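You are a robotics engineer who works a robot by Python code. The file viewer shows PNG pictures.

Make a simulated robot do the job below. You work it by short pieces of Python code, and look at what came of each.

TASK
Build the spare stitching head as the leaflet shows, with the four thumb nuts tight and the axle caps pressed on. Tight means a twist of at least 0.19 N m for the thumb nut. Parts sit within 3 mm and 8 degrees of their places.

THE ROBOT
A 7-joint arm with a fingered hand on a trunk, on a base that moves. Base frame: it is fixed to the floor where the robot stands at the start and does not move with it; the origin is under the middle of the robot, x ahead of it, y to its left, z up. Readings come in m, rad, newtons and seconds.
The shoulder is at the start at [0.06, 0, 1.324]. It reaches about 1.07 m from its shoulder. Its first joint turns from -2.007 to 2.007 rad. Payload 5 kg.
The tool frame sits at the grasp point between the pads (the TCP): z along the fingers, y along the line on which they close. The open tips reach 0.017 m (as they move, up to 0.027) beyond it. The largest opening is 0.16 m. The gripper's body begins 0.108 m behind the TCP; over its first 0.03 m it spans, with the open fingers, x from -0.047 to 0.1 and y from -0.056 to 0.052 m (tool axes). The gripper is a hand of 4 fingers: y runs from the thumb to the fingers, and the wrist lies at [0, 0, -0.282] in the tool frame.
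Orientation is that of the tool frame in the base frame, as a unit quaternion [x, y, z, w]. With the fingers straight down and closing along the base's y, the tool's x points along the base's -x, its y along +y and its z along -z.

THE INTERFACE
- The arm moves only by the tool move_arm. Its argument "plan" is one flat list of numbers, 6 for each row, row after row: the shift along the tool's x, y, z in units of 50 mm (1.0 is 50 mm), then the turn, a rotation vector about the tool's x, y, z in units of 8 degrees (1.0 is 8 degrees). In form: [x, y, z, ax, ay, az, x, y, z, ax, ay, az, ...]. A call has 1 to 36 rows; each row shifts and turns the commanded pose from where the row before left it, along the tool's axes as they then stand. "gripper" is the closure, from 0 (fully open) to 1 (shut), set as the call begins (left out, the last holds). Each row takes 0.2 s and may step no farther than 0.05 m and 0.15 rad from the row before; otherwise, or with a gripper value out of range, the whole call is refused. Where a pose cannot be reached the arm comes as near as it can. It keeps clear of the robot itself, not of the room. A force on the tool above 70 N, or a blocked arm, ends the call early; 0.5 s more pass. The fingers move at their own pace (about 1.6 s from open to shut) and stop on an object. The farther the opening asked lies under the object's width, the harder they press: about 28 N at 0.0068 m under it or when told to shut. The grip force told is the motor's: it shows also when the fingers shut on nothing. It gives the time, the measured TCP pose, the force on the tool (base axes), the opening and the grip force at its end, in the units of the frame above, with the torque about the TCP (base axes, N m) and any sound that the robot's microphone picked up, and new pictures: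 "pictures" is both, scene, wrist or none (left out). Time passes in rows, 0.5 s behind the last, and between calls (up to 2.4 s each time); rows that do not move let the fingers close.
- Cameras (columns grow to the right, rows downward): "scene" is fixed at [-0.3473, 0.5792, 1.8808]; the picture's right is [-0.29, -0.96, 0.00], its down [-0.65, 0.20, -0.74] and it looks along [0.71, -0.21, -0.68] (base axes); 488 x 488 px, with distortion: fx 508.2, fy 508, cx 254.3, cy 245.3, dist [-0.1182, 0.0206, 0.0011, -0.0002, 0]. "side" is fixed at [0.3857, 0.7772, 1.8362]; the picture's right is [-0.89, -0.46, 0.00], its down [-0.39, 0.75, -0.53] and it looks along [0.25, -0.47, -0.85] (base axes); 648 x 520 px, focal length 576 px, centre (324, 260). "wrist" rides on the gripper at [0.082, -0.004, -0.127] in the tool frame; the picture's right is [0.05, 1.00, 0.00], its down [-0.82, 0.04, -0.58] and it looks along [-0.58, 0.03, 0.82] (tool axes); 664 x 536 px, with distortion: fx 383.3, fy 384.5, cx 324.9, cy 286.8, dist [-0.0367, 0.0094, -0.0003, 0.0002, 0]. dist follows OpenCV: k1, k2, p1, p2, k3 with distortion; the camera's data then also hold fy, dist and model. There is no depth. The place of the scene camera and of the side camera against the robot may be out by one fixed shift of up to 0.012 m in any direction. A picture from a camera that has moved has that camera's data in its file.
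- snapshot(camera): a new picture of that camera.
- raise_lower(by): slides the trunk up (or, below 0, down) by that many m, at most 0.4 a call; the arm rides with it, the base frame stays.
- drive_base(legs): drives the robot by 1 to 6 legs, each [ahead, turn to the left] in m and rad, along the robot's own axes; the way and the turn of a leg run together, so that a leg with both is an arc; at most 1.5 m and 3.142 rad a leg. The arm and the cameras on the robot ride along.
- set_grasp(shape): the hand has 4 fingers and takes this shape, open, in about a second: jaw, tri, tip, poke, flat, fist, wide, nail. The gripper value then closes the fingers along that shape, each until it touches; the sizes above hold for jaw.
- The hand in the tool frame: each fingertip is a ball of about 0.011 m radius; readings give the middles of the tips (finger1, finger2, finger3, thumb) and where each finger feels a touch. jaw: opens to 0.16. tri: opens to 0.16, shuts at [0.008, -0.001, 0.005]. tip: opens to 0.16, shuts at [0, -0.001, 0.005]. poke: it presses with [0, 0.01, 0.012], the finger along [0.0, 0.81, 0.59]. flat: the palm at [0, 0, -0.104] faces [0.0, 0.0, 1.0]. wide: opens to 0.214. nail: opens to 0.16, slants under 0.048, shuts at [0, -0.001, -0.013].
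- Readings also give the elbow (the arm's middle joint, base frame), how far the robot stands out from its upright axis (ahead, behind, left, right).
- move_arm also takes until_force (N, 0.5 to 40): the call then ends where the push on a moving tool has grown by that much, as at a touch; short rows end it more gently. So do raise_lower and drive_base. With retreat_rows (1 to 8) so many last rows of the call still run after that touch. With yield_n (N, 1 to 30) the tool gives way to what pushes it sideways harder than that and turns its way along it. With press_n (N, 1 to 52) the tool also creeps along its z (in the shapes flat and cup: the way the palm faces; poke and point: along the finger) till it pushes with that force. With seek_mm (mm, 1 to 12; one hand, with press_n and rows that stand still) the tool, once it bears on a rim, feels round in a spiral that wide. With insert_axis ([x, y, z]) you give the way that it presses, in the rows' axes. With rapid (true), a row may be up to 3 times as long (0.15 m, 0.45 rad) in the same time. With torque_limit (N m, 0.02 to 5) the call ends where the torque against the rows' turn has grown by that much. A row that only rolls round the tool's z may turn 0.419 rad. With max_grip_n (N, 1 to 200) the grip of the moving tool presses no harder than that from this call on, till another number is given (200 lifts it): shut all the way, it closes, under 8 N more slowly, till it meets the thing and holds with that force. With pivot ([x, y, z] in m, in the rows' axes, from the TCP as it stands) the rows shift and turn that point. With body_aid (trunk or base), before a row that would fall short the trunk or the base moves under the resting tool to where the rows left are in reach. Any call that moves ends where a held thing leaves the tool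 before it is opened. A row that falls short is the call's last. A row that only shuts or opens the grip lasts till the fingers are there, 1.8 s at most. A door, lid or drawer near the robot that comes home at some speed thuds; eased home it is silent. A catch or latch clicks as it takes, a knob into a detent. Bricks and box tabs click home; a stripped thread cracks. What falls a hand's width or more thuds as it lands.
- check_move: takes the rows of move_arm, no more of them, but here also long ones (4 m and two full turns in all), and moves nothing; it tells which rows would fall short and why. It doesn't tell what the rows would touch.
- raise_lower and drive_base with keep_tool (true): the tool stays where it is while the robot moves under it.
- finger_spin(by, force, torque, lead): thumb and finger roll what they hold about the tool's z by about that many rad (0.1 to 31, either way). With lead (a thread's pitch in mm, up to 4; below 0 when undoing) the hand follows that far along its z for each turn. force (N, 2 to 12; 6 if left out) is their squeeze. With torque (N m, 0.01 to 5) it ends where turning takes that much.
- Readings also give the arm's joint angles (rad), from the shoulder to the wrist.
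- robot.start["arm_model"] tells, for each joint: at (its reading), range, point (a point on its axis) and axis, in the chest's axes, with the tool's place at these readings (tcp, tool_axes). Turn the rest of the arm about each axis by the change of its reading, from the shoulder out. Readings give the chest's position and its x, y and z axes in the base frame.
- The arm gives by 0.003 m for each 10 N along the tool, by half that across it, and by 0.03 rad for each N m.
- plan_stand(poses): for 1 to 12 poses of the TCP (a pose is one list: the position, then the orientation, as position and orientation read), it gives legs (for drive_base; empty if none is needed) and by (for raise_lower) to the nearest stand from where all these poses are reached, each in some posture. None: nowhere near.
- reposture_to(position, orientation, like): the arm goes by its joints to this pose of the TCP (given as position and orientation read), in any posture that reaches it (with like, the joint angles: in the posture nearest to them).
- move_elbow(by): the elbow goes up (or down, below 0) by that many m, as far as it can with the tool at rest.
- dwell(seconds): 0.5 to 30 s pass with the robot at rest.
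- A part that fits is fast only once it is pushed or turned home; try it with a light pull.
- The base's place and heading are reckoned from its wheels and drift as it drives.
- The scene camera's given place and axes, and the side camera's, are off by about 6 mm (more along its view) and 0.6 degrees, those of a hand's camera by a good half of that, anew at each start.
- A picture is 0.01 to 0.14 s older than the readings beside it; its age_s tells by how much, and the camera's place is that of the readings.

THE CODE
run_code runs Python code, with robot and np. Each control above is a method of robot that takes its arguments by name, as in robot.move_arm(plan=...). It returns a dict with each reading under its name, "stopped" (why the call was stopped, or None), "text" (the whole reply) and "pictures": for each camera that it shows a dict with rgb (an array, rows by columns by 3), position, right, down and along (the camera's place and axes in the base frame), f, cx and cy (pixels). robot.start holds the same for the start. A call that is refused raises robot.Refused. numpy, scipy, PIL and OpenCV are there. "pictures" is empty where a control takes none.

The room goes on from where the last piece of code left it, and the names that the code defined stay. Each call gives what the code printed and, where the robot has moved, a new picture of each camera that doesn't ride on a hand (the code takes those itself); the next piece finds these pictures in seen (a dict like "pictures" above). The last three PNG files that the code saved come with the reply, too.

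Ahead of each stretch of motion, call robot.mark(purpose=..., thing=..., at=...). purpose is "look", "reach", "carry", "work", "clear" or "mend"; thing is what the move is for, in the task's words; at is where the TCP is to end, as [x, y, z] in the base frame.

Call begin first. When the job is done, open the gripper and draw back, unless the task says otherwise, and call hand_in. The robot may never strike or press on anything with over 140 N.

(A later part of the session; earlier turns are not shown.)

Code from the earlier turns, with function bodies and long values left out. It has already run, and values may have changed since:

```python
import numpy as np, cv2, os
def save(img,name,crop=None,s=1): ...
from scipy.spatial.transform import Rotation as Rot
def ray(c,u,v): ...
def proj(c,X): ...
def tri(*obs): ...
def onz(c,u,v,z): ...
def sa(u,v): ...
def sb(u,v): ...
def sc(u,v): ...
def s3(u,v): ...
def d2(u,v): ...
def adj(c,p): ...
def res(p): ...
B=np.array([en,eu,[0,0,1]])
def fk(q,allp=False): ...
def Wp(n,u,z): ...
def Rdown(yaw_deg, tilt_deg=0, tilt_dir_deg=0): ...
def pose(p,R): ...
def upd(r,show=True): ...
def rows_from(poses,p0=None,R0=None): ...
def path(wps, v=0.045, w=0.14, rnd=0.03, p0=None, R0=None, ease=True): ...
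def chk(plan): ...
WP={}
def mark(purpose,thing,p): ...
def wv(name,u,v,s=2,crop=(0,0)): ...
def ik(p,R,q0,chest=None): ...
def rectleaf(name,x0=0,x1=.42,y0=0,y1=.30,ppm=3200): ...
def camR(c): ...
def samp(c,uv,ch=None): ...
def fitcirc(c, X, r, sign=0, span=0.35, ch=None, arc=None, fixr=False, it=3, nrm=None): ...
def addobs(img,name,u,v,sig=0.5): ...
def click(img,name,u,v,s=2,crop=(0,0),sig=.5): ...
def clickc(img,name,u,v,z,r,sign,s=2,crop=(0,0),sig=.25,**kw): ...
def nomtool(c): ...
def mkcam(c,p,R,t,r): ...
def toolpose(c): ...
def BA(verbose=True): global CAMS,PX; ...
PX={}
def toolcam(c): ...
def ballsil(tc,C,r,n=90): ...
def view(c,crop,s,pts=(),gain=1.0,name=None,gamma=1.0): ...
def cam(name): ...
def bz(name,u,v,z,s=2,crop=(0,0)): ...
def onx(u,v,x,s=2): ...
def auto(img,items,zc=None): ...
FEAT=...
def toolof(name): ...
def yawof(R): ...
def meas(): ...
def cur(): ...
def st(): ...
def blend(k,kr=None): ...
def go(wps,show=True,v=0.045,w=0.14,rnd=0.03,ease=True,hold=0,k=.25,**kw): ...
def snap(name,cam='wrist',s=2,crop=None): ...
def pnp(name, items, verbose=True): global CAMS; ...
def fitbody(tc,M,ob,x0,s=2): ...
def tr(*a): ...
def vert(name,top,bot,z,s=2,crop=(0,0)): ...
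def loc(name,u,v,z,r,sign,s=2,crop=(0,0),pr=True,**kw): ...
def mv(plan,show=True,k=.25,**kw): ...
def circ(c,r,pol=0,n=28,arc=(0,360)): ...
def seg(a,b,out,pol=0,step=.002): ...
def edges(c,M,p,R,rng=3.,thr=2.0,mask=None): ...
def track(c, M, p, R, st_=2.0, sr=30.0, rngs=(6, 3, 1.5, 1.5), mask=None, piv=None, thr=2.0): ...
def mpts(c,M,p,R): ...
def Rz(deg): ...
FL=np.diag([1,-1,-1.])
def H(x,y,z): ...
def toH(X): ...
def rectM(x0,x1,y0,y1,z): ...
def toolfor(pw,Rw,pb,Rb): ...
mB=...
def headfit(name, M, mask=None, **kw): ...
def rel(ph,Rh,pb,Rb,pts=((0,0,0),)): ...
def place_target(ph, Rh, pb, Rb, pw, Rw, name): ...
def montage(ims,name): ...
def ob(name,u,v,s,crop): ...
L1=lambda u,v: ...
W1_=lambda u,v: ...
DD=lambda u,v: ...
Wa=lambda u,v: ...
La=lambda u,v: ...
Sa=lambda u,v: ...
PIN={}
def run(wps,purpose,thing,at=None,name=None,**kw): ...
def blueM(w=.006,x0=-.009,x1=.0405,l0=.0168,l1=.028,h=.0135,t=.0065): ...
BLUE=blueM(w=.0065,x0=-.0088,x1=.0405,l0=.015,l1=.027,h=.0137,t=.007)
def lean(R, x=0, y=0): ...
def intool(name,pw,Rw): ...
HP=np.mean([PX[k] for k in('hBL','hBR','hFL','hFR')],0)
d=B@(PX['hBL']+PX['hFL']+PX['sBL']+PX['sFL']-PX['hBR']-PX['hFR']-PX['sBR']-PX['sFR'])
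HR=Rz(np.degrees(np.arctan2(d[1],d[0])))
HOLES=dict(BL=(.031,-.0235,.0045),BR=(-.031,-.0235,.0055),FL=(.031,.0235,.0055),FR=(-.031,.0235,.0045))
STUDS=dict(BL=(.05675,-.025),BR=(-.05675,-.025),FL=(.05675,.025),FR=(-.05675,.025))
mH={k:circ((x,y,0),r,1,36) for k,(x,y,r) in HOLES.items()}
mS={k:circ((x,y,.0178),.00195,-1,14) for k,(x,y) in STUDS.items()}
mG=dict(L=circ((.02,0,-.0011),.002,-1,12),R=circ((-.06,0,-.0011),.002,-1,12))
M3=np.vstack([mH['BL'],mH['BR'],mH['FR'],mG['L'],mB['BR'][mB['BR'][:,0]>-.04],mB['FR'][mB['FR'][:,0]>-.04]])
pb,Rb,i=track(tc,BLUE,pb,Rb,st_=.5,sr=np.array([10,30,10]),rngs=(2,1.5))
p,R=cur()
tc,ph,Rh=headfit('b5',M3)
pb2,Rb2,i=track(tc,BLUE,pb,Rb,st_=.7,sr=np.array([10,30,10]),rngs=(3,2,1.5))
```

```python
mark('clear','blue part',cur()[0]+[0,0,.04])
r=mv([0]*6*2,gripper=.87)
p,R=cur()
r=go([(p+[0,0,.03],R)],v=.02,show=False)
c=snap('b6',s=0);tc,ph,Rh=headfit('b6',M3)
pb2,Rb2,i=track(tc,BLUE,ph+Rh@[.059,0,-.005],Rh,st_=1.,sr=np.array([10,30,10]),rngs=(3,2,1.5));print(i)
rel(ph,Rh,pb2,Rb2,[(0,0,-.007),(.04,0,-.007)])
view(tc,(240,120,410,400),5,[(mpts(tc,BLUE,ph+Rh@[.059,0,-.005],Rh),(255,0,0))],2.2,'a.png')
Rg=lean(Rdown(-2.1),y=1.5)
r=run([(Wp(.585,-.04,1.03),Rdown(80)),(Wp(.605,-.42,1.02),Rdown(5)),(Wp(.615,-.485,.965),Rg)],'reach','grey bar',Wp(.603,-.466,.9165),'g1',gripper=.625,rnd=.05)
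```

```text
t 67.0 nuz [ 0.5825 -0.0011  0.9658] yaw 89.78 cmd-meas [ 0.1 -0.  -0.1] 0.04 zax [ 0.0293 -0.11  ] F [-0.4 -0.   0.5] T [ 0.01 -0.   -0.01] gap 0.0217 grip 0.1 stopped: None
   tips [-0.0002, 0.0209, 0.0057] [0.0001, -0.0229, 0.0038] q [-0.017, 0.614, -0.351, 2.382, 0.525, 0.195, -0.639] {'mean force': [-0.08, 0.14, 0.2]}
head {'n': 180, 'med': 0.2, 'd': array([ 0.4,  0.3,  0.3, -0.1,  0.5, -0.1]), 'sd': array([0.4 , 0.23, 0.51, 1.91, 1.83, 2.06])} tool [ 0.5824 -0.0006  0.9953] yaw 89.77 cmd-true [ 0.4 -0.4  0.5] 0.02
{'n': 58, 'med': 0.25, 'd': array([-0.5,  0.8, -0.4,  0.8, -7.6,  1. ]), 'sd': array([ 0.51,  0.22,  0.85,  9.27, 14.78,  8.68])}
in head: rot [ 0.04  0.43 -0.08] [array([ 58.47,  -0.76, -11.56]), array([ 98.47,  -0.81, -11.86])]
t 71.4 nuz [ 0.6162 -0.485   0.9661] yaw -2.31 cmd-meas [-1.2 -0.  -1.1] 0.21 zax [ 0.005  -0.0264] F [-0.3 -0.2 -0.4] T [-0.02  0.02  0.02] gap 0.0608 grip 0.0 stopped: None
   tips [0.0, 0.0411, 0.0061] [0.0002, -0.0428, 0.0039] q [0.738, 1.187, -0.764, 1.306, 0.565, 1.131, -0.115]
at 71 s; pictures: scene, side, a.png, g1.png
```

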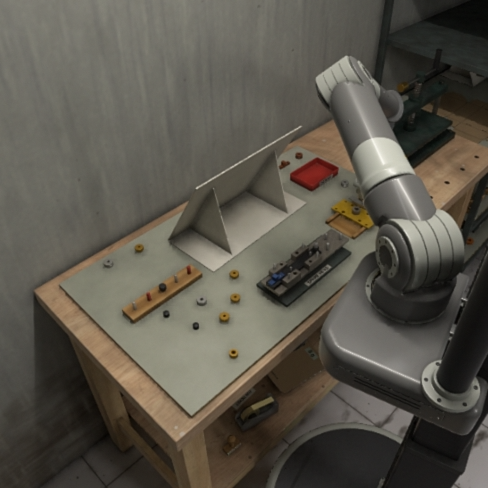

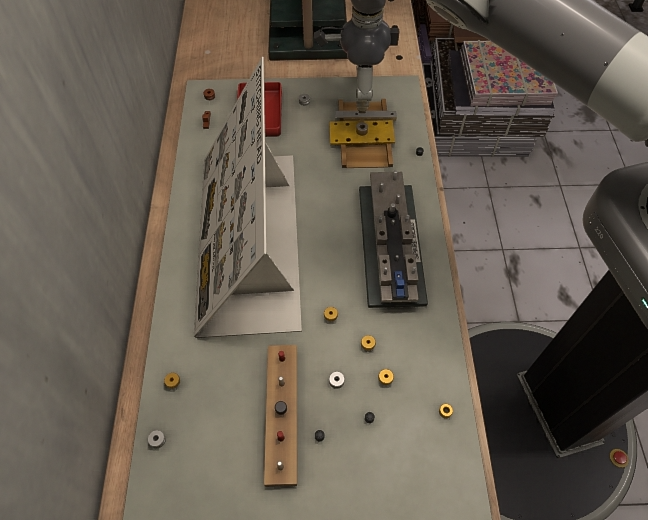

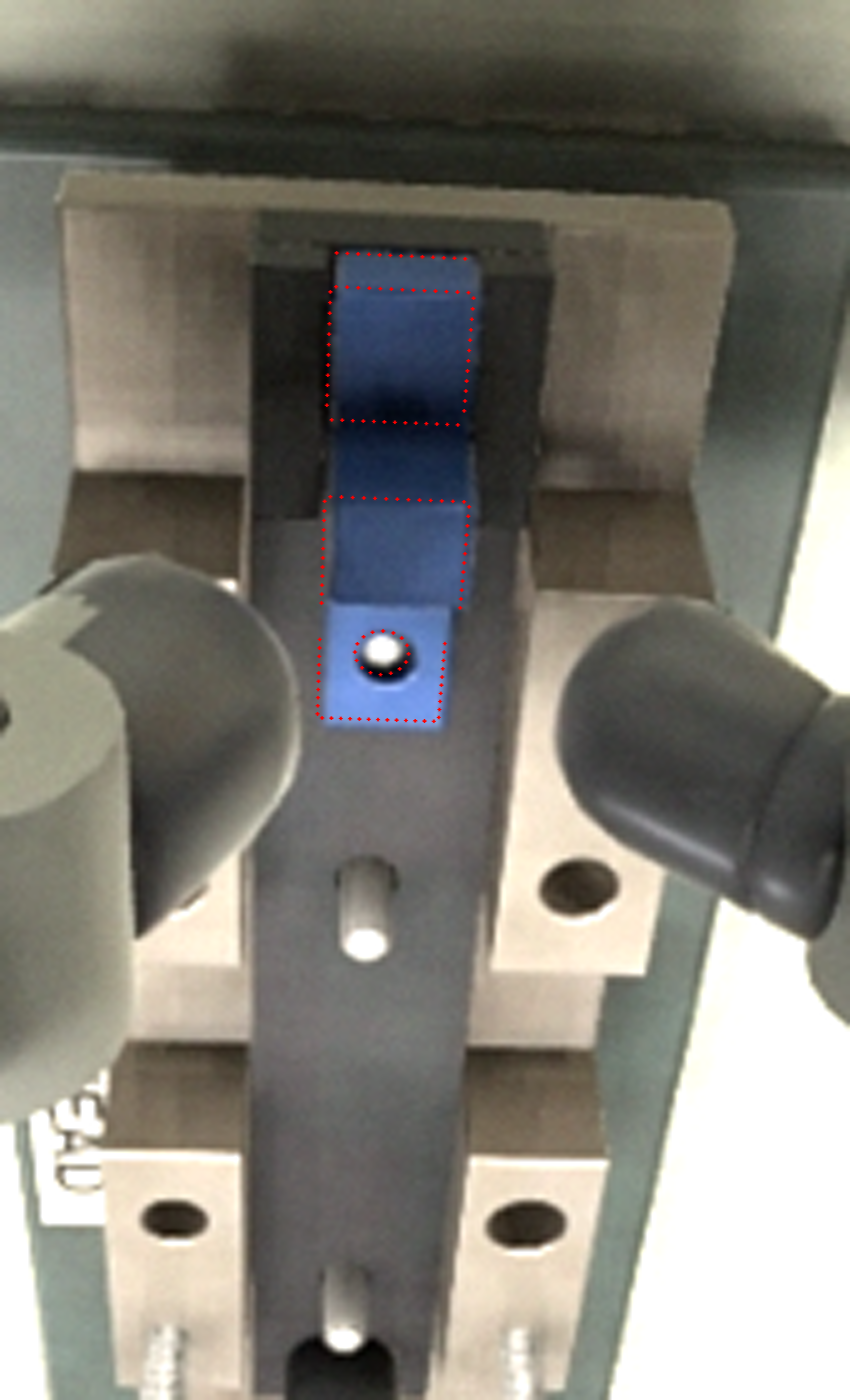

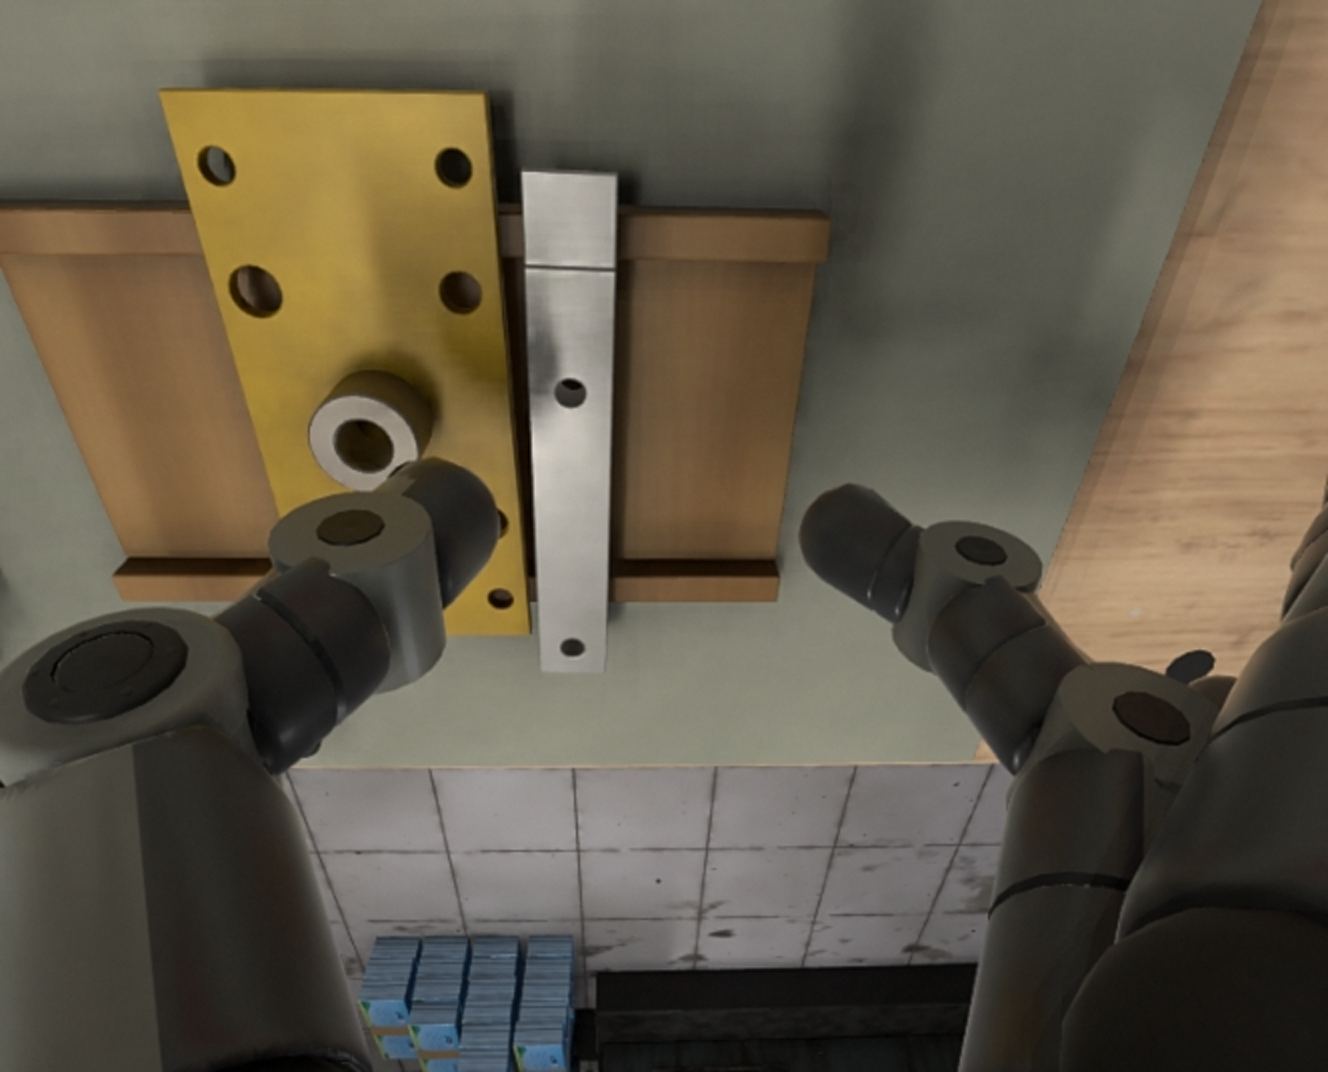

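```python
zg=PX['g1'][2];zc=PX['c1'][2]
a=loc('g1',570,392,zg,.0036,1);b=loc('g1',572,648,zg,.0036,1);hub=loc('g1',363,445,PX['hub'][2],.0066,1)
d=B@(a-b);yw=np.degrees(np.arctan2(d[1],d[0]));print(yw,np.linalg.norm(d));GR=Rz(yw)
print([np.round((B.T@bz('g1',u,v,zg)-a)@GR*1000,1) for u,v in[(523,171),(616,173),(526,265),(614,269),(542,672),(605,672)]])
print('cover',bz('g1',485,94,zc),bz('g1',528,633,zc),bz('g1',160,90,zc))
GREY=np.vstack([circ((0,0,0),.0036,1),circ((-.08,0,0),.0036,1),seg((-.088,.0105,0),(-.04,.0105,0),(0,1,0)),seg((-.088,-.0105,0),(-.04,-.0105,0),(0,-1,0)),seg((0,.0105,0),(.029,.0105,0),(0,1,0)),seg((0,-.0105,0),(.029,-.0105,0),(0,-1,0)),seg((-.09,-.0105,0),(-.09,.0105,0),(-1,0,0)),seg((.049,-.009,0),(.049,.009,0),(1,0,0))])
p,R,i=track(cam('g1'),GREY,a,GR,st_=np.array([1,1,.3]),sr=np.array([2,2,10]),rngs=(3,1.5));print(B@p,yawof(R),i);gp_,GR=p,R
view(cam('g1'),(220,70,350,350),5,[(mpts(cam('g1'),GREY,p,R),(255,0,0))],1.2,'a.png')
```

```text
g1 [ 0.6264 -0.4662  0.9148] d 7.51 err 0.03 moved 0.5px
g1 [ 0.5465 -0.4631  0.9148] d 7.16 err 0.05 moved 0.3px
g1 [ 0.6172 -0.4176  0.9243] d 13.96 err 0.03 moved 0.6px
-2.2191109703978333 0.07989386034016357
[array([47.7,  9.4,  0. ]), array([48.1, -9.7,  0. ]), array([29.1,  9.4,  0. ]), array([29.1, -9.8,  0. ]), array([-90. ,   9.2,   0. ]), array([-89.5, -10.1,   0. ])]
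cover [ 0.6876 -0.4513  0.9084] [ 0.547  -0.4494  0.9084] [ 0.6883 -0.3861  0.9084]
[ 0.6263 -0.4659  0.9146] -2.0790784484452502 {'n': 149, 'med': 0.57, 'd': array([-0.2,  0.2, -0.2,  0.2, -0.5,  2.4]), 'sd': array([0.2 , 0.16, 0.27, 1.96, 1.84, 2.75])}
at 71 s; pictures: a.png
```

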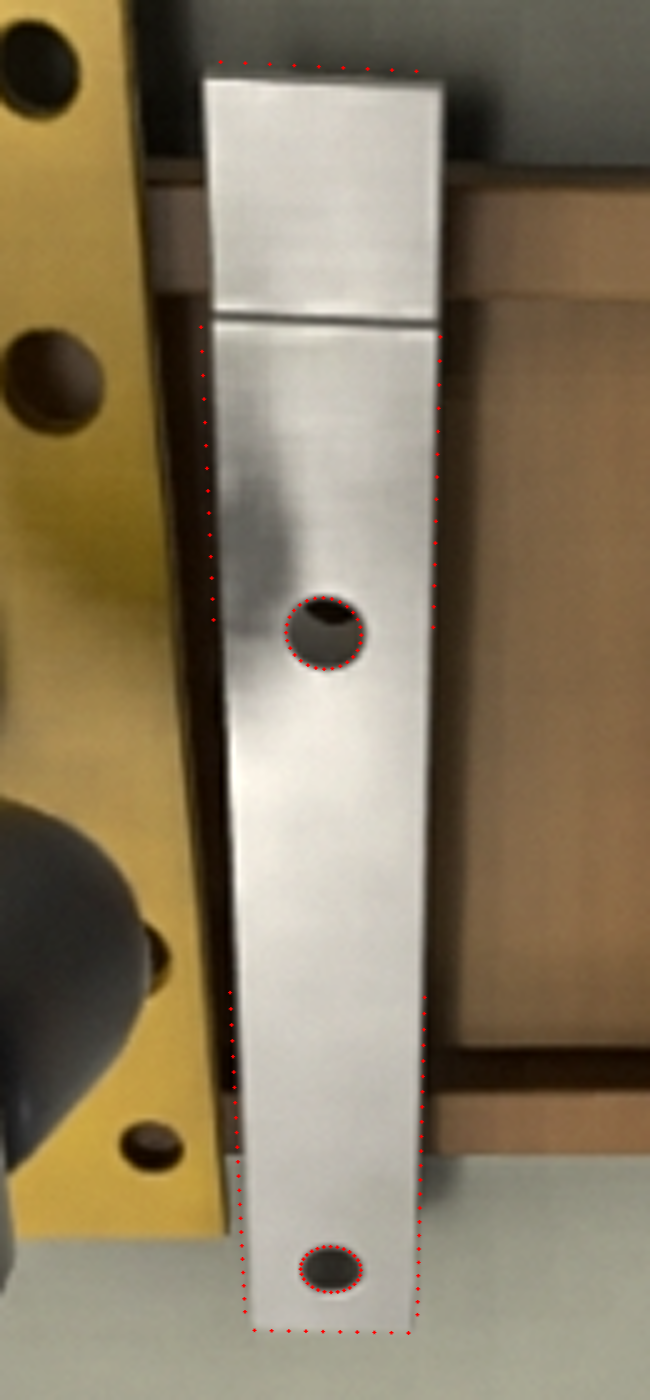

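```python
GREY=np.vstack([circ((0,0,0),.00365,1),circ((-.08,0,0),.0036,1),seg((-.088,.0098,0),(-.04,.0098,0),(0,1,0)),seg((-.088,-.0098,0),(-.04,-.0098,0),(0,-1,0)),seg((0,.0098,0),(.046,.0098,0),(0,1,0)),seg((0,-.0098,0),(.046,-.0098,0),(0,-1,0)),seg((-.09,-.009,0),(-.09,.009,0),(-1,0,0)),seg((.048,-.009,0),(.048,.009,0),(1,0,0))])
gp_,GR=a,Rz(-2.2)
Rg=lean(Rdown(-2.2),y=1.5)
r=run([(Wp(.6185,-.490,.9325),Rg),(Wp(.6185,-.459,.9325),Rg)],'work','cover, eased aside to free the grey bar',v=.011,rnd=.003)
g=gp_+GR@[-.023,0,0];g[2]=.9325
r=run([(g,Rg)],'reach','grey bar',name='g2',v=.005,gripper=.815,hold=1)
print('cover',)
```

```text
t 73.3 nuz [ 0.6192 -0.4607  0.9315] yaw -2.20 cmd-meas [-0.7  1.7  1. ] 0.00 zax [ 0.0039 -0.0302] F [ 0.6 -1.2  0.5] T [ 0.05 -0.01 -0.03] gap 0.0596 grip 0.0 stopped: None
   tips [0.0, 0.0411, 0.0061] [0.0003, -0.0423, 0.0033] q [0.705, 1.201, -0.73, 1.375, 0.628, 1.031, -0.101] {'touch': [None, None, None, [-0.0045, -0.0526, 0.0066]]}
t 75.3 nuz [ 0.6044 -0.4651  0.9324] yaw -2.21 cmd-meas [-1.  -0.1  0.1] 0.01 zax [-0.0002 -0.0228] F [0.4 0.2 0.8] T [ 0.03 -0.01 -0.03] gap 0.0301 grip 0.1 stopped: None
   tips [0.0002, 0.0255, 0.0067] [0.0004, -0.0269, 0.0041] q [0.724, 1.196, -0.726, 1.388, 0.623, 1.031, -0.126] 
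cover
at 75 s; pictures: scene, side, g2.png
```

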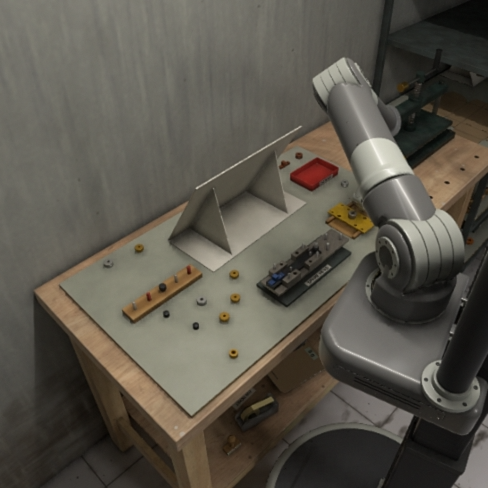

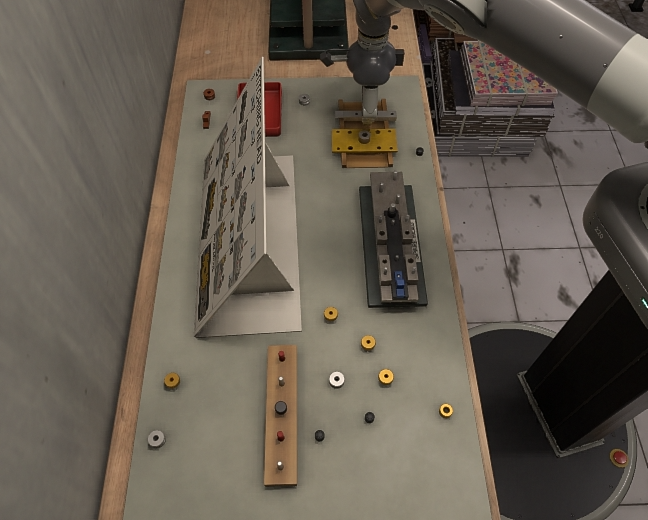

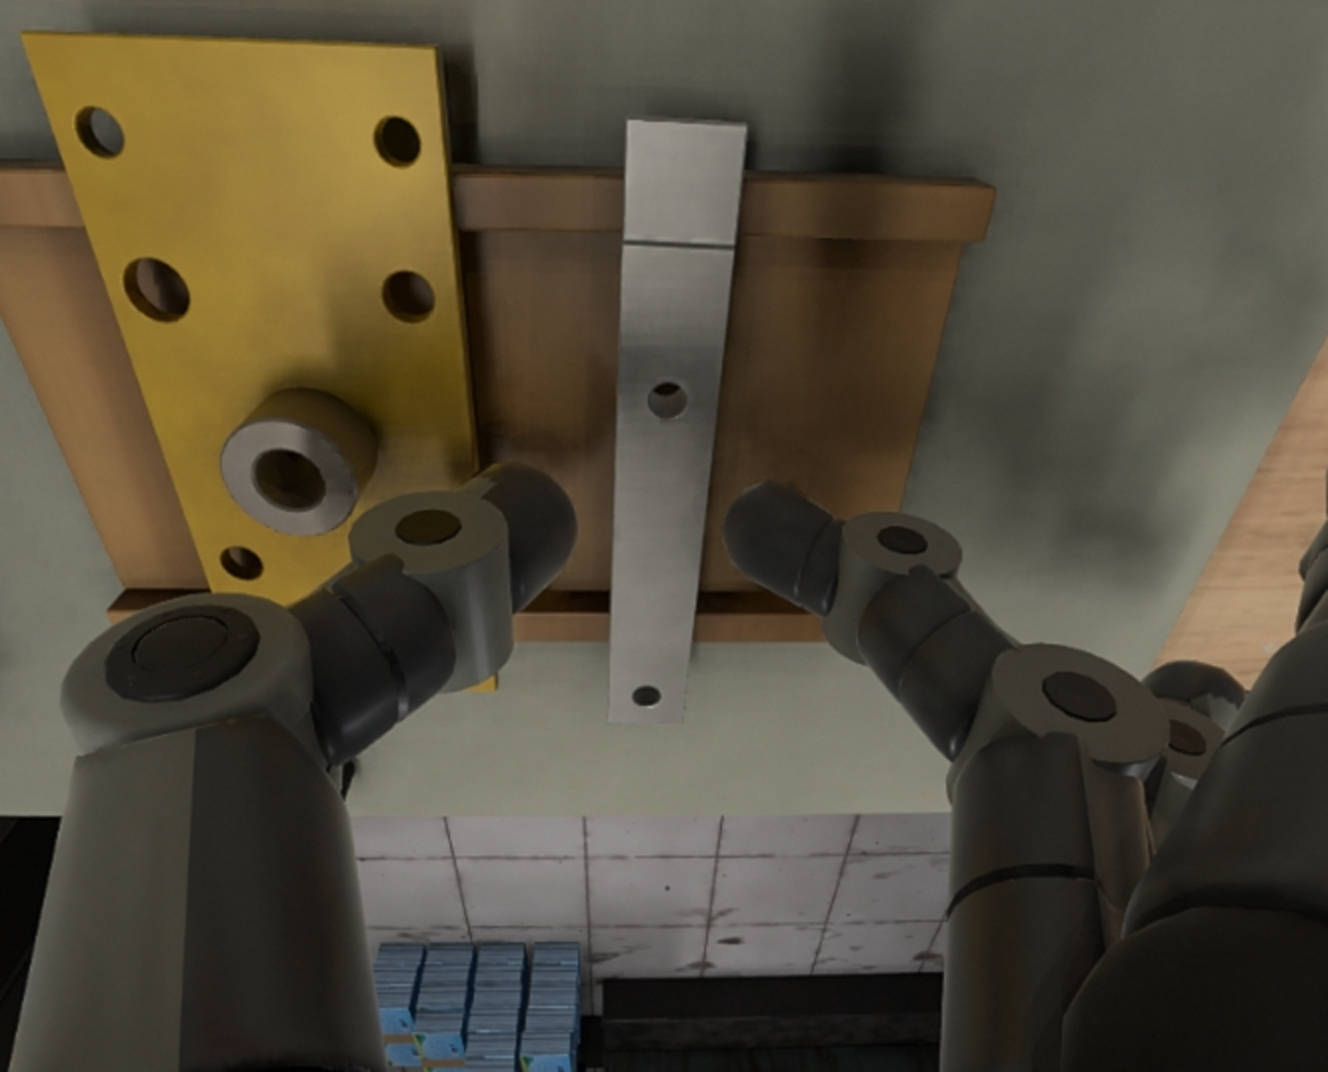

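```python
tc=toolcam(WP['g2']);pb,Rb=intool('g2',gp_,GR)
pb,Rb,i=track(tc,GREY,pb,Rb,st_=np.array([1,1,.4]),sr=np.array([2,2,10.]),rngs=(4,2,1.5));print(pb,i,'cover edge',bz('g2',472,470,zc))
p,R=cur();tgt=p+R@(pb+Rb@[-.023,0,0]-[0,-.0012,0]);tgt[2]=.9158;print(B@tgt)
r=go([(tgt,R)],v=.005,ease=False,until_force=2.5)
if not r['stopped'] or meas()[0][2]<.9175:
    mark('carry','grey bar',H(-.003,0,.003))
    r=mv([0]*6*3,gripper=1,max_grip_n=15)
    p,R=cur();r=go([(p+[0,0,.02],R)],v=.008)
    c=snap('g3',s=0);tc=toolcam(c)
    pb,Rb,i=track(tc,GREY,np.array([.023,-.0012,.001]),Rb,st_=2,sr=40,rngs=(8,4,2,1.5));print(pb,np.degrees(Rot.from_matrix(Rb@FL).as_rotvec()),i)
    view(tc,(220,40,440,400),4,[(mpts(tc,GREY,pb,Rb),(255,0,0))],1.2,'a.png')
```

```text
[0.0229 0.0015 0.0171] {'n': 166, 'med': 0.2, 'd': array([ 0.2,  1.1,  0.3, -0. ,  0.8, -2. ]), 'sd': array([0.18, 0.06, 0.28, 2.  , 1.77, 1.22])} cover edge [ 0.608  -0.4261  0.9084]
[ 0.6034 -0.4684  0.9158]
t 76.6 nuz [ 0.6028 -0.4676  0.9157] yaw -2.32 cmd-meas [ 0.7 -0.7  0.1] 0.11 zax [ 0.0003 -0.0209] F [-0.3  0.4  0.1] T [ 0.03 -0.01  0.02] gap 0.0301 grip 0.1 stopped: None
   tips [0.0002, 0.0255, 0.0067] [0.0004, -0.0269, 0.0041] q [0.74, 1.227, -0.714, 1.363, 0.635, 1.018, -0.122] 
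t 78.5 nuz [ 0.6037 -0.4693  0.9147] yaw -2.21 cmd-meas [-0.4  1.1  1.1] -0.02 zax [-0.0022 -0.0222] F [-0.1  1.1 -0.4] T [ 0.04 -0.    0.  ] gap 0.0163 grip 14.9 stopped: None
   tips [0.0006, 0.0172, 0.0055] [0.0004, -0.0208, 0.0043] q [0.74, 1.227, -0.712, 1.363, 0.635, 1.018, -0.122] {'mean force': [-0.03, 0.21, -0.22], 'touch': [None, [-0.0005, 0.0093, 0.0064], None, [0.0005, -0.0104, 0.0032]]}
t 79.8 nuz [ 0.6035 -0.4701  0.9362] yaw -2.21 cmd-meas [-0.3  2.  -0.4] -0.02 zax [-0.0022 -0.0222] F [-0.7  0.2 -1.4] T [ 0.04 -0.02  0.01] gap 0.0163 grip 14.9 stopped: None
   tips [0.0006, 0.0172, 0.0055] [0.0004, -0.0208, 0.0043] q [0.719, 1.201, -0.749, 1.381, 0.632, 1.054, -0.141] {'touch': [None, [0.0003, 0.0083, 0.0061], None, [0.0004, -0.0121, 0.0044]]}
[ 0.0224 -0.0011  0.0005] [0.8768 1.2158 0.0442] {'n': 165, 'med': 0.26, 'd': array([-0.6,  0.1, -0.5, -7.5, 22.1, -0.7]), 'sd': array([ 0.13,  0.06,  0.44, 31.41,  4.77,  1.24])}
at 80 s; pictures: scene, side, a.png
```

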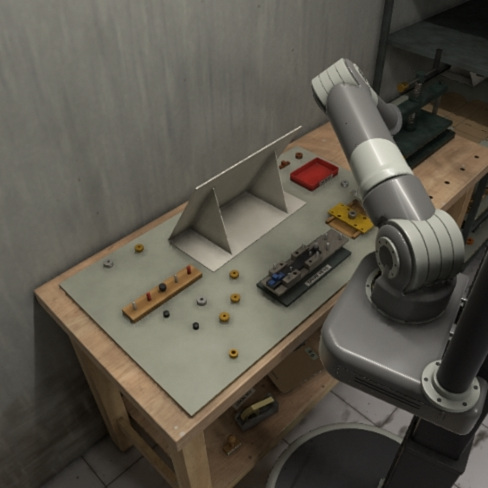

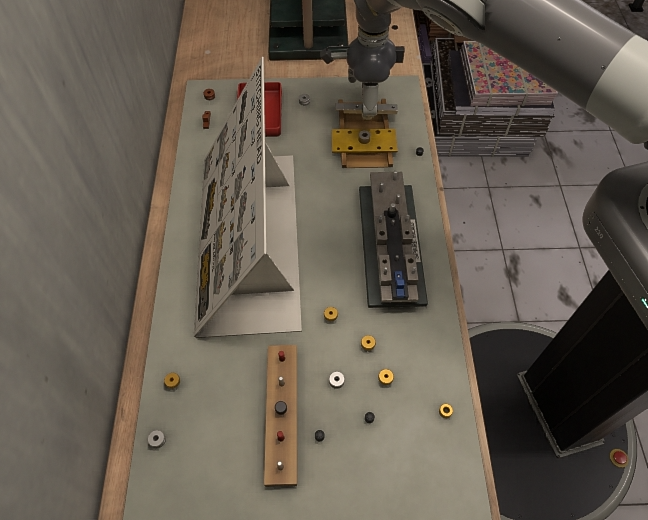

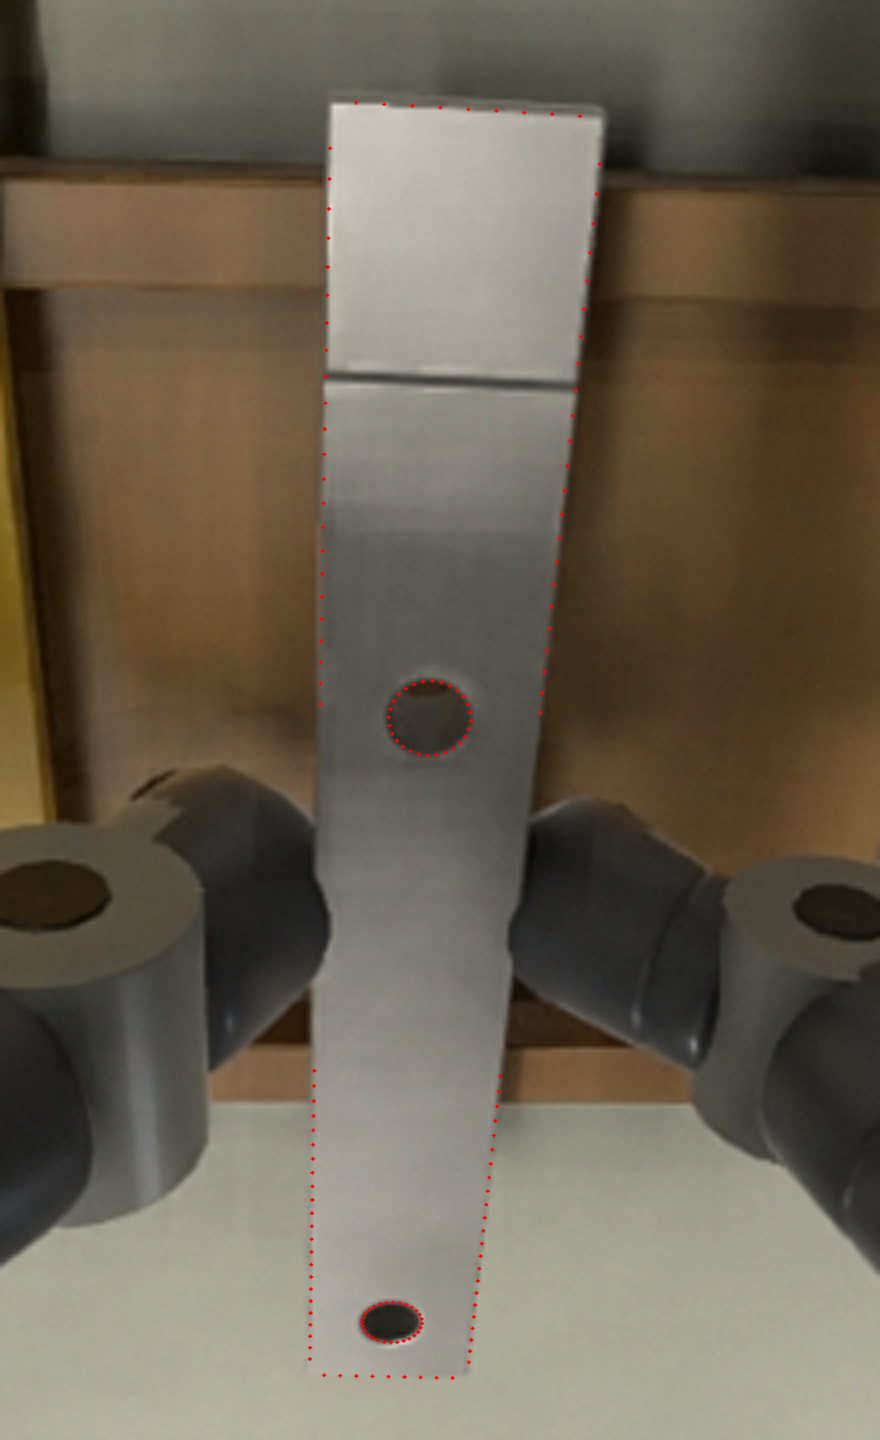

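```python
Rb_=Rot.from_rotvec(np.radians([1.2,3.5,.04])).as_matrix()@FL;pb_=np.array([.0224,-.0011,-.0004])
pt,Rt=toolfor(H(.02,0,.011+.008),HR,pb_,Rb_);print(B@pt,yawof(Rt))
p,R=cur()
r=run([(p+Wp(0,.01,.07),R),(Wp(.59,-.26,1.02),Rdown(50)),(pt+[0,0,.04],Rt),(pt,Rt)],'carry','grey bar',pt-[0,0,.018],'g4',v=.035,w=.13)
M4=np.vstack([mH['FL'],mH['BL'],mB['FL'],mB['BL'],mS['FL'],mS['BL'],mS['FR'],mS['BR']])
tc,ph,Rh=headfit('g4',M4)
pb,Rb,i=track(tc,GREY,pb_,Rb_,st_=1.5,sr=np.array([10,40,10]),rngs=(6,3,2,1.5));print(pb,np.degrees(Rot.from_matrix(Rb@FL).as_rotvec()),i)
rel(ph,Rh,pb,Rb,[(0,0,-.011),(-.08,0,-.011)])
view(tc,(220,40,440,400),4,[(mpts(tc,GREY,pb,Rb),(255,0,0)),(mpts(tc,M4,ph,Rh),(0,255,0))],1.4,'a.png')
```

```text
[ 0.5802 -0.0855  0.9734] 89.47955570107918
t 83.6 nuz [ 0.58   -0.0849  0.9707] yaw 89.55 cmd-meas [ 0.2 -0.6  2.7] -0.07 zax [ 0.0117 -0.0602] F [-0.5  0.7 -2.3] T [ 0.02 -0.   -0.01] gap 0.016 grip 14.6 stopped: None
   tips [0.0006, 0.0172, 0.0055] [0.0004, -0.0208, 0.0043] q [0.278, 0.604, -0.321, 2.325, 0.485, 0.276, -0.901] {'touch': [None, [-0.0001, 0.0085, 0.0057], None, [-0.0001, -0.0101, 0.0041]]}
head {'n': 259, 'med': 0.25, 'd': array([ 0.9, -0.3,  0. ,  0.1, -0.1, -0.6]), 'sd': array([0.06, 0.07, 0.14, 1.82, 1.52, 1.12])} tool [ 0.5796 -0.0857  0.9704] yaw 89.59 cmd-true [0.5 0.3 2.3] -0.09
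[ 0.0225 -0.001  -0.0001] [1.1959 2.436  0.2203] {'n': 166, 'med': 0.29, 'd': array([  0.1,   0.1,   0.3,   0. , -18.6,   3. ]), 'sd': array([0.18, 0.07, 0.48, 9.71, 4.52, 1.27])}
in head: rot [ 0.35  1.05 -0.1 ] [array([19.73,  0.58,  4.8 ]), array([-60.26,   0.72,   6.27])]
at 84 s; pictures: scene, side, g4.png, a.png
```

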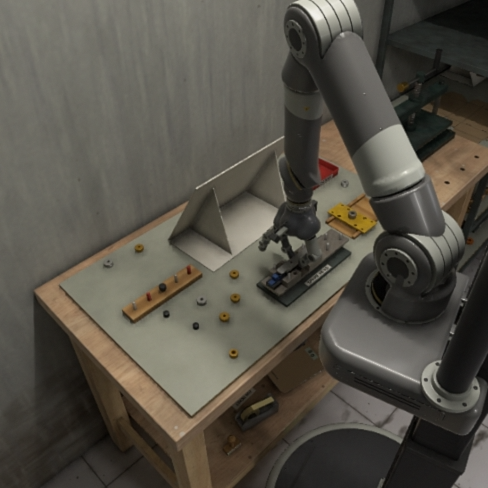

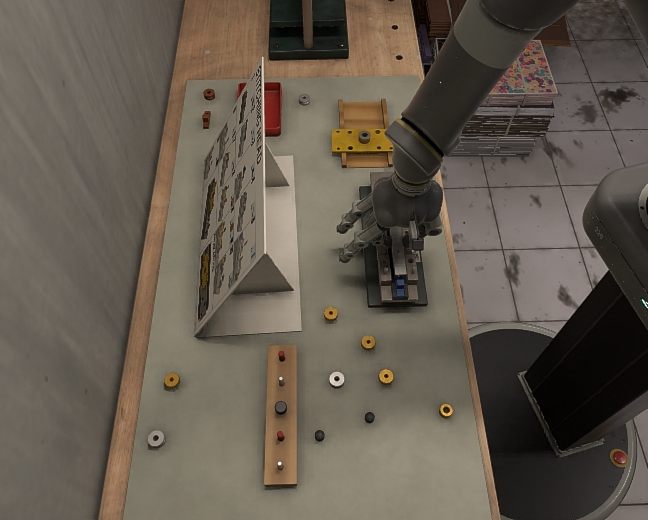

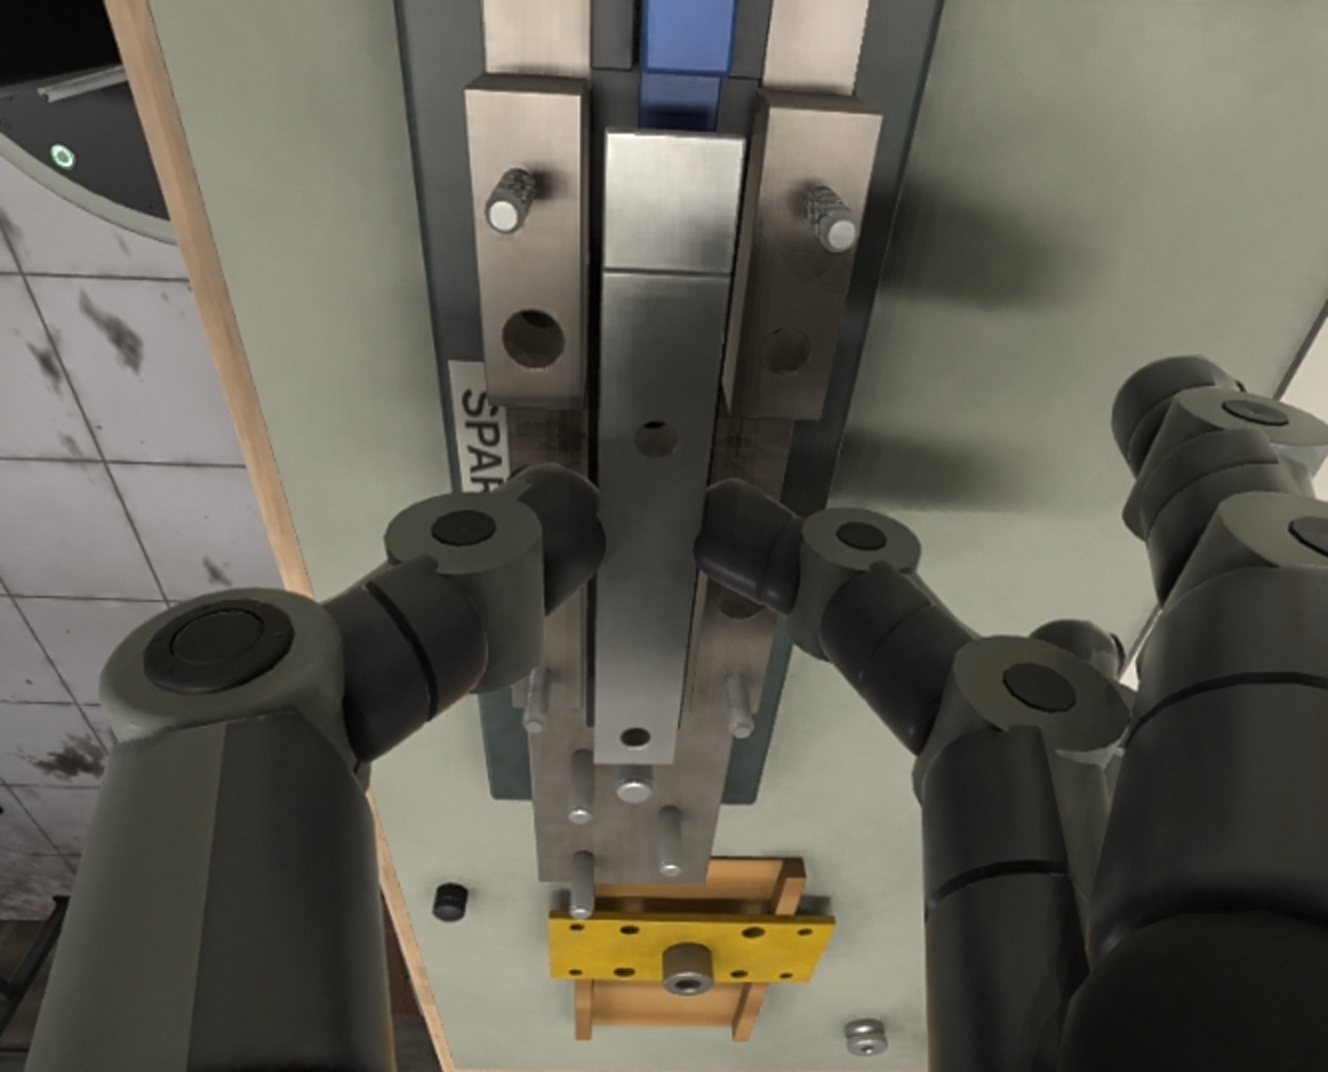

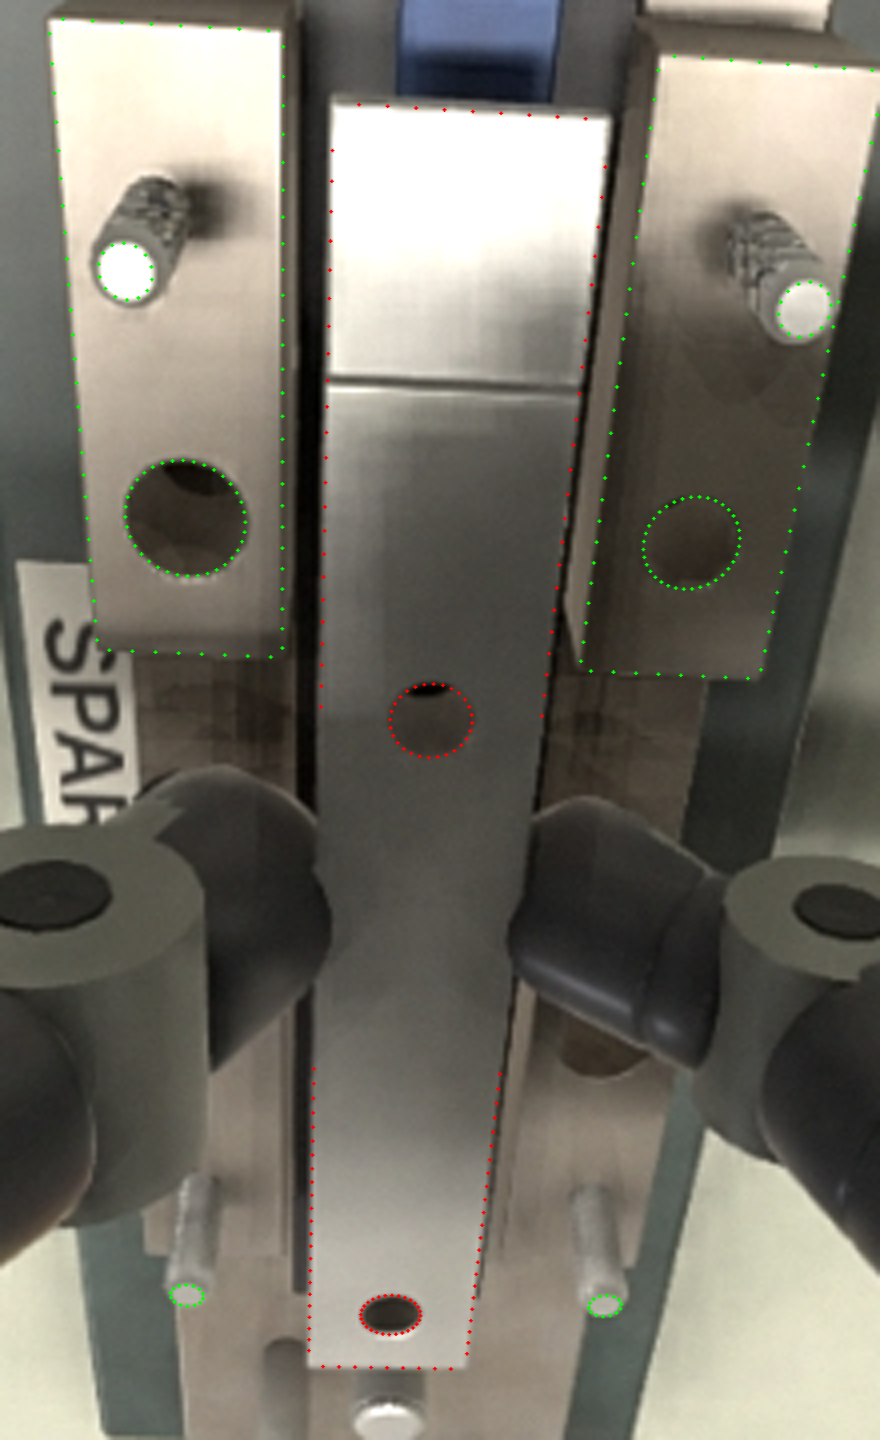

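```python
p,R=cur()
R1=Rot.from_rotvec(HR[:,1]*np.radians(-.8)).as_matrix()@R
r=go([(p+HR@[.0001,-.0003,-.003],R1),(p+HR@[.0001,-.0003,-.0185],R1)],v=.003,ease=False,until_force=3.5)
c=snap('g5',s=0)
tc,ph,Rh=headfit('g5',M4)
pb2,Rb2,i=track(tc,GREY,pb,Rb,st_=1.5,sr=np.array([10,40,10]),rngs=(4,2,1.5));print(i)
rel(ph,Rh,pb2,Rb2,[(0,0,-.011),(-.08,0,-.011)])
view(tc,(220,40,440,420),4,[],1.4,'a.png')
```

```text
t 85.6 nuz [ 0.5798 -0.0855  0.9572] yaw 89.64 cmd-meas [ 0.6  0.2 -3. ] -0.14 zax [ 0.0221 -0.0542] F [ 0.1 -0.4 -2.4] T [-0.02  0.01  0.  ] gap 0.016 grip 14.9 stopped: stopped in row 7: the force on the tool changed by as much as was asked; the commanded pose now lies on the row's line, as far along as the tool got
   tips [0.0006, 0.0172, 0.0055] [0.0004, -0.0208, 0.0043] q [0.339, 0.635, -0.262, 2.32, 0.518, 0.229, -0.92] {'touch': [None, [0.0001, 0.0091, 0.0054], None, [0.0004, -0.0116, 0.0036]], 'stopped in row 7': "the force on the tool changed by as much as was asked; the commanded pose now lies on the row's line, as far along as the tool got"}
head {'n': 258, 'med': 0.28, 'd': array([ 0.3, -0.6, -0.8,  0.2, -0.5, -1.3]), 'sd': array([0.06, 0.06, 0.13, 1.79, 1.41, 1.1 ])} tool [ 0.5801 -0.0857  0.9563] yaw 89.57 cmd-true [-0.3  0.2  0.9] 0.07
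{'n': 166, 'med': 0.3, 'd': array([ 0.1,  0.1, -0.3, -0.6,  4.2,  0.6]), 'sd': array([0.16, 0.06, 0.42, 9.63, 4.03, 1.28])}
in head: rot [-0.07  0.4  -0.13] [array([19.91, -0.09, -8.9 ]), array([-60.09,   0.09,  -8.35])]
at 86 s; pictures: scene, side, a.png
```

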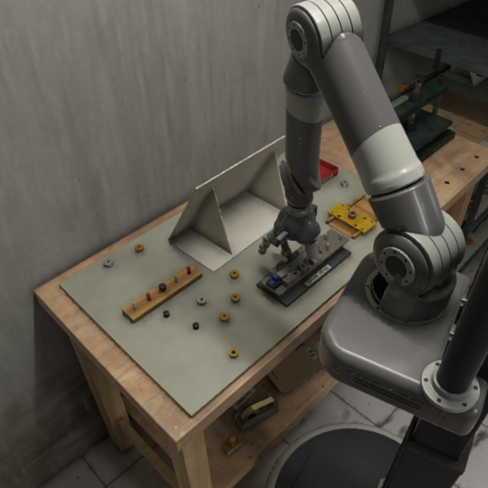

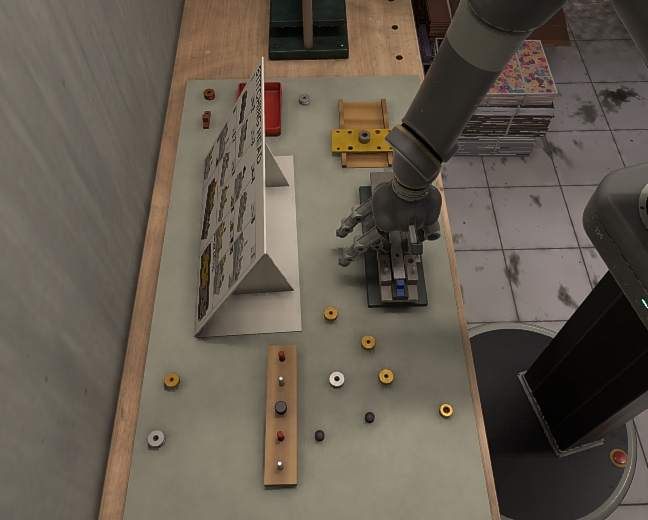

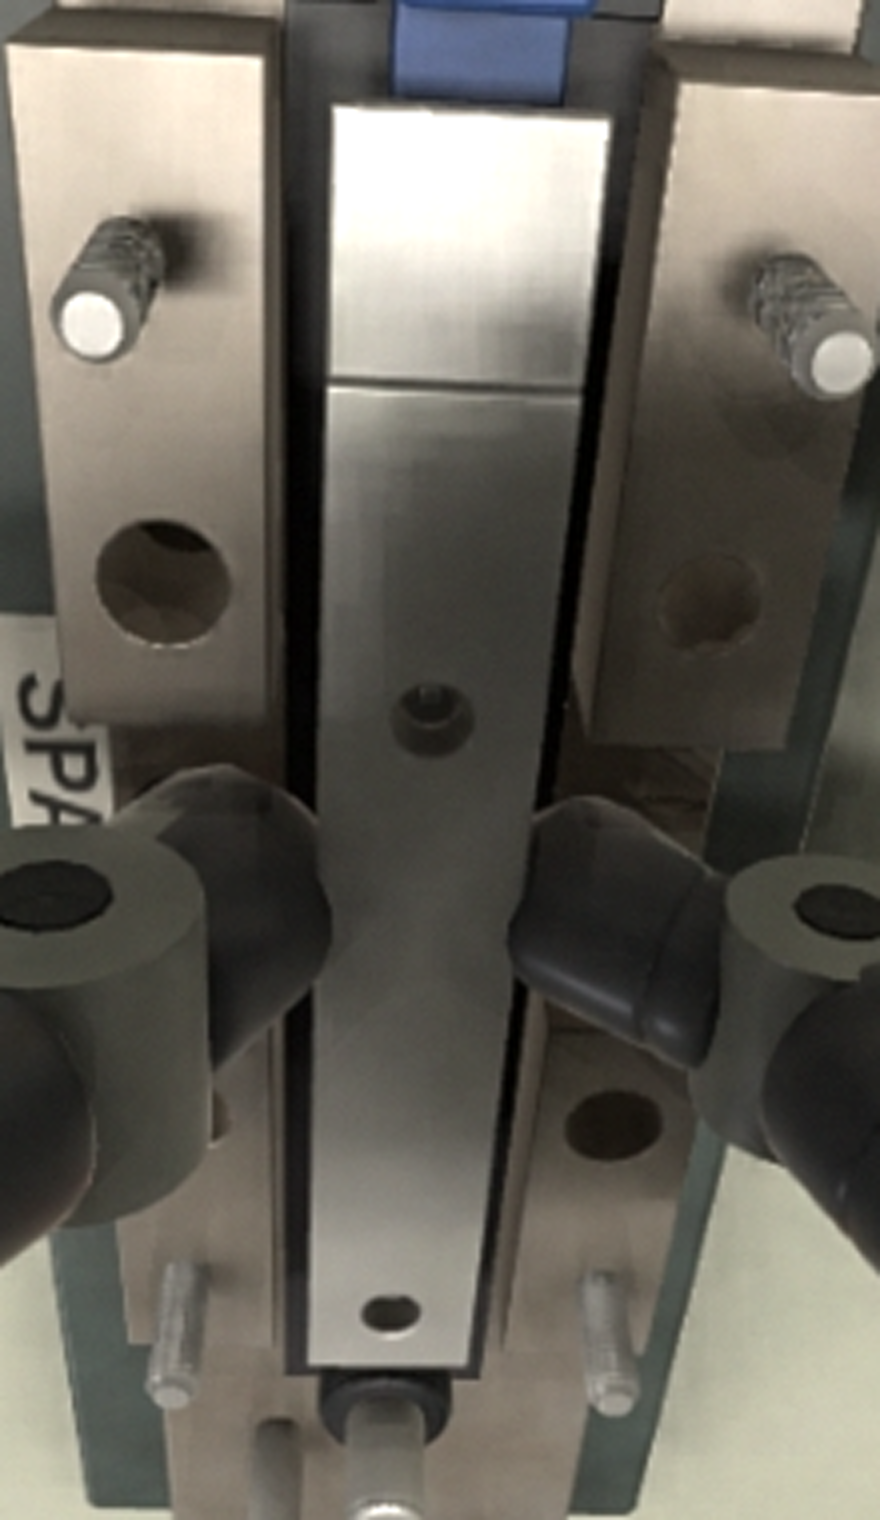

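```python
mark('clear','grey bar',cur()[0]+[0,0,.04])
r=mv([0]*6*2,gripper=.84)
p,R=cur()
r=go([(p+[0,0,.04],R)],v=.025,show=False)
c=snap('g6',s=0);tc,ph,Rh=headfit('g6',M4)
pb2,Rb2,i=track(tc,GREY,ph+Rh@[.02,0,-.001],Rh,st_=1.,sr=np.array([10,30,10]),rngs=(3,2,1.5));print(i)
rel(ph,Rh,pb2,Rb2,[(0,0,0),(-.08,0,0)])
view(tc,(220,20,440,400),4,[],1.4,'a.png')
q=B@PIN['pB']
r=run([(Wp(.59,-.05,1.01),Rdown(90)),(Wp(.64,.14,1.01),Rdown(90)),(Wp(q[0]-.01,q[1],.985),Rdown(90)),(Wp(q[0]+.001,q[1],.96),Rdown(90))],'reach','steel dowel',PIN['pB'],'d1',gripper=.88,rnd=.05)
```

```text
t 87.1 nuz [ 0.5798 -0.0854  0.9571] yaw 89.48 cmd-meas [-0.  -0.1  0.1] 0.16 zax [ 0.0213 -0.057 ] F [-0.  -0.1 -0.2] T [-0.02  0.01 -0.02] gap 0.0257 grip 0.0 stopped: None
   tips [0.0004, 0.0226, 0.0057] [-0.0002, -0.0255, 0.0046] q [0.339, 0.635, -0.262, 2.318, 0.518, 0.229, -0.918] {'mean force': [-0.1, 0.09, -0.21]}
head {'n': 263, 'med': 0.17, 'd': array([ 0.2, -0.2, -0.9, -0.1, -0.3, -1.1]), 'sd': array([0.08, 0.1 , 0.18, 1.86, 1.65, 1.18])} tool [ 0.5788 -0.0861  0.9968] yaw 89.63 cmd-true [0.8 0.2 0.5] 0.01
{'n': 166, 'med': 0.2, 'd': array([ 0.3,  0.4,  0. , -0.6,  4.3,  3.9]), 'sd': array([0.27, 0.06, 0.71, 9.82, 5.61, 1.39])}
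in head: rot [-0.04 -0.25 -0.22] [array([20.33, -0.39, -1.01]), array([-59.67,  -0.09,  -1.36])]
t 90.8 nuz [0.7901 0.1533 0.9591] yaw 89.99 cmd-meas [1.7 1.5 0.9] 0.01 zax [-0.0027  0.0007] F [-0.  -0.4 -0.1] T [ 0.03 -0.02  0.01] gap 0.0197 grip 0.0 stopped: None
   tips [0.0006, 0.0199, 0.0063] [-0.0004, -0.0222, 0.0045] q [-0.216, 0.92, -0.396, 1.658, 0.312, 0.784, -0.408]
at 91 s; pictures: scene, side, a.png, d1.png
```

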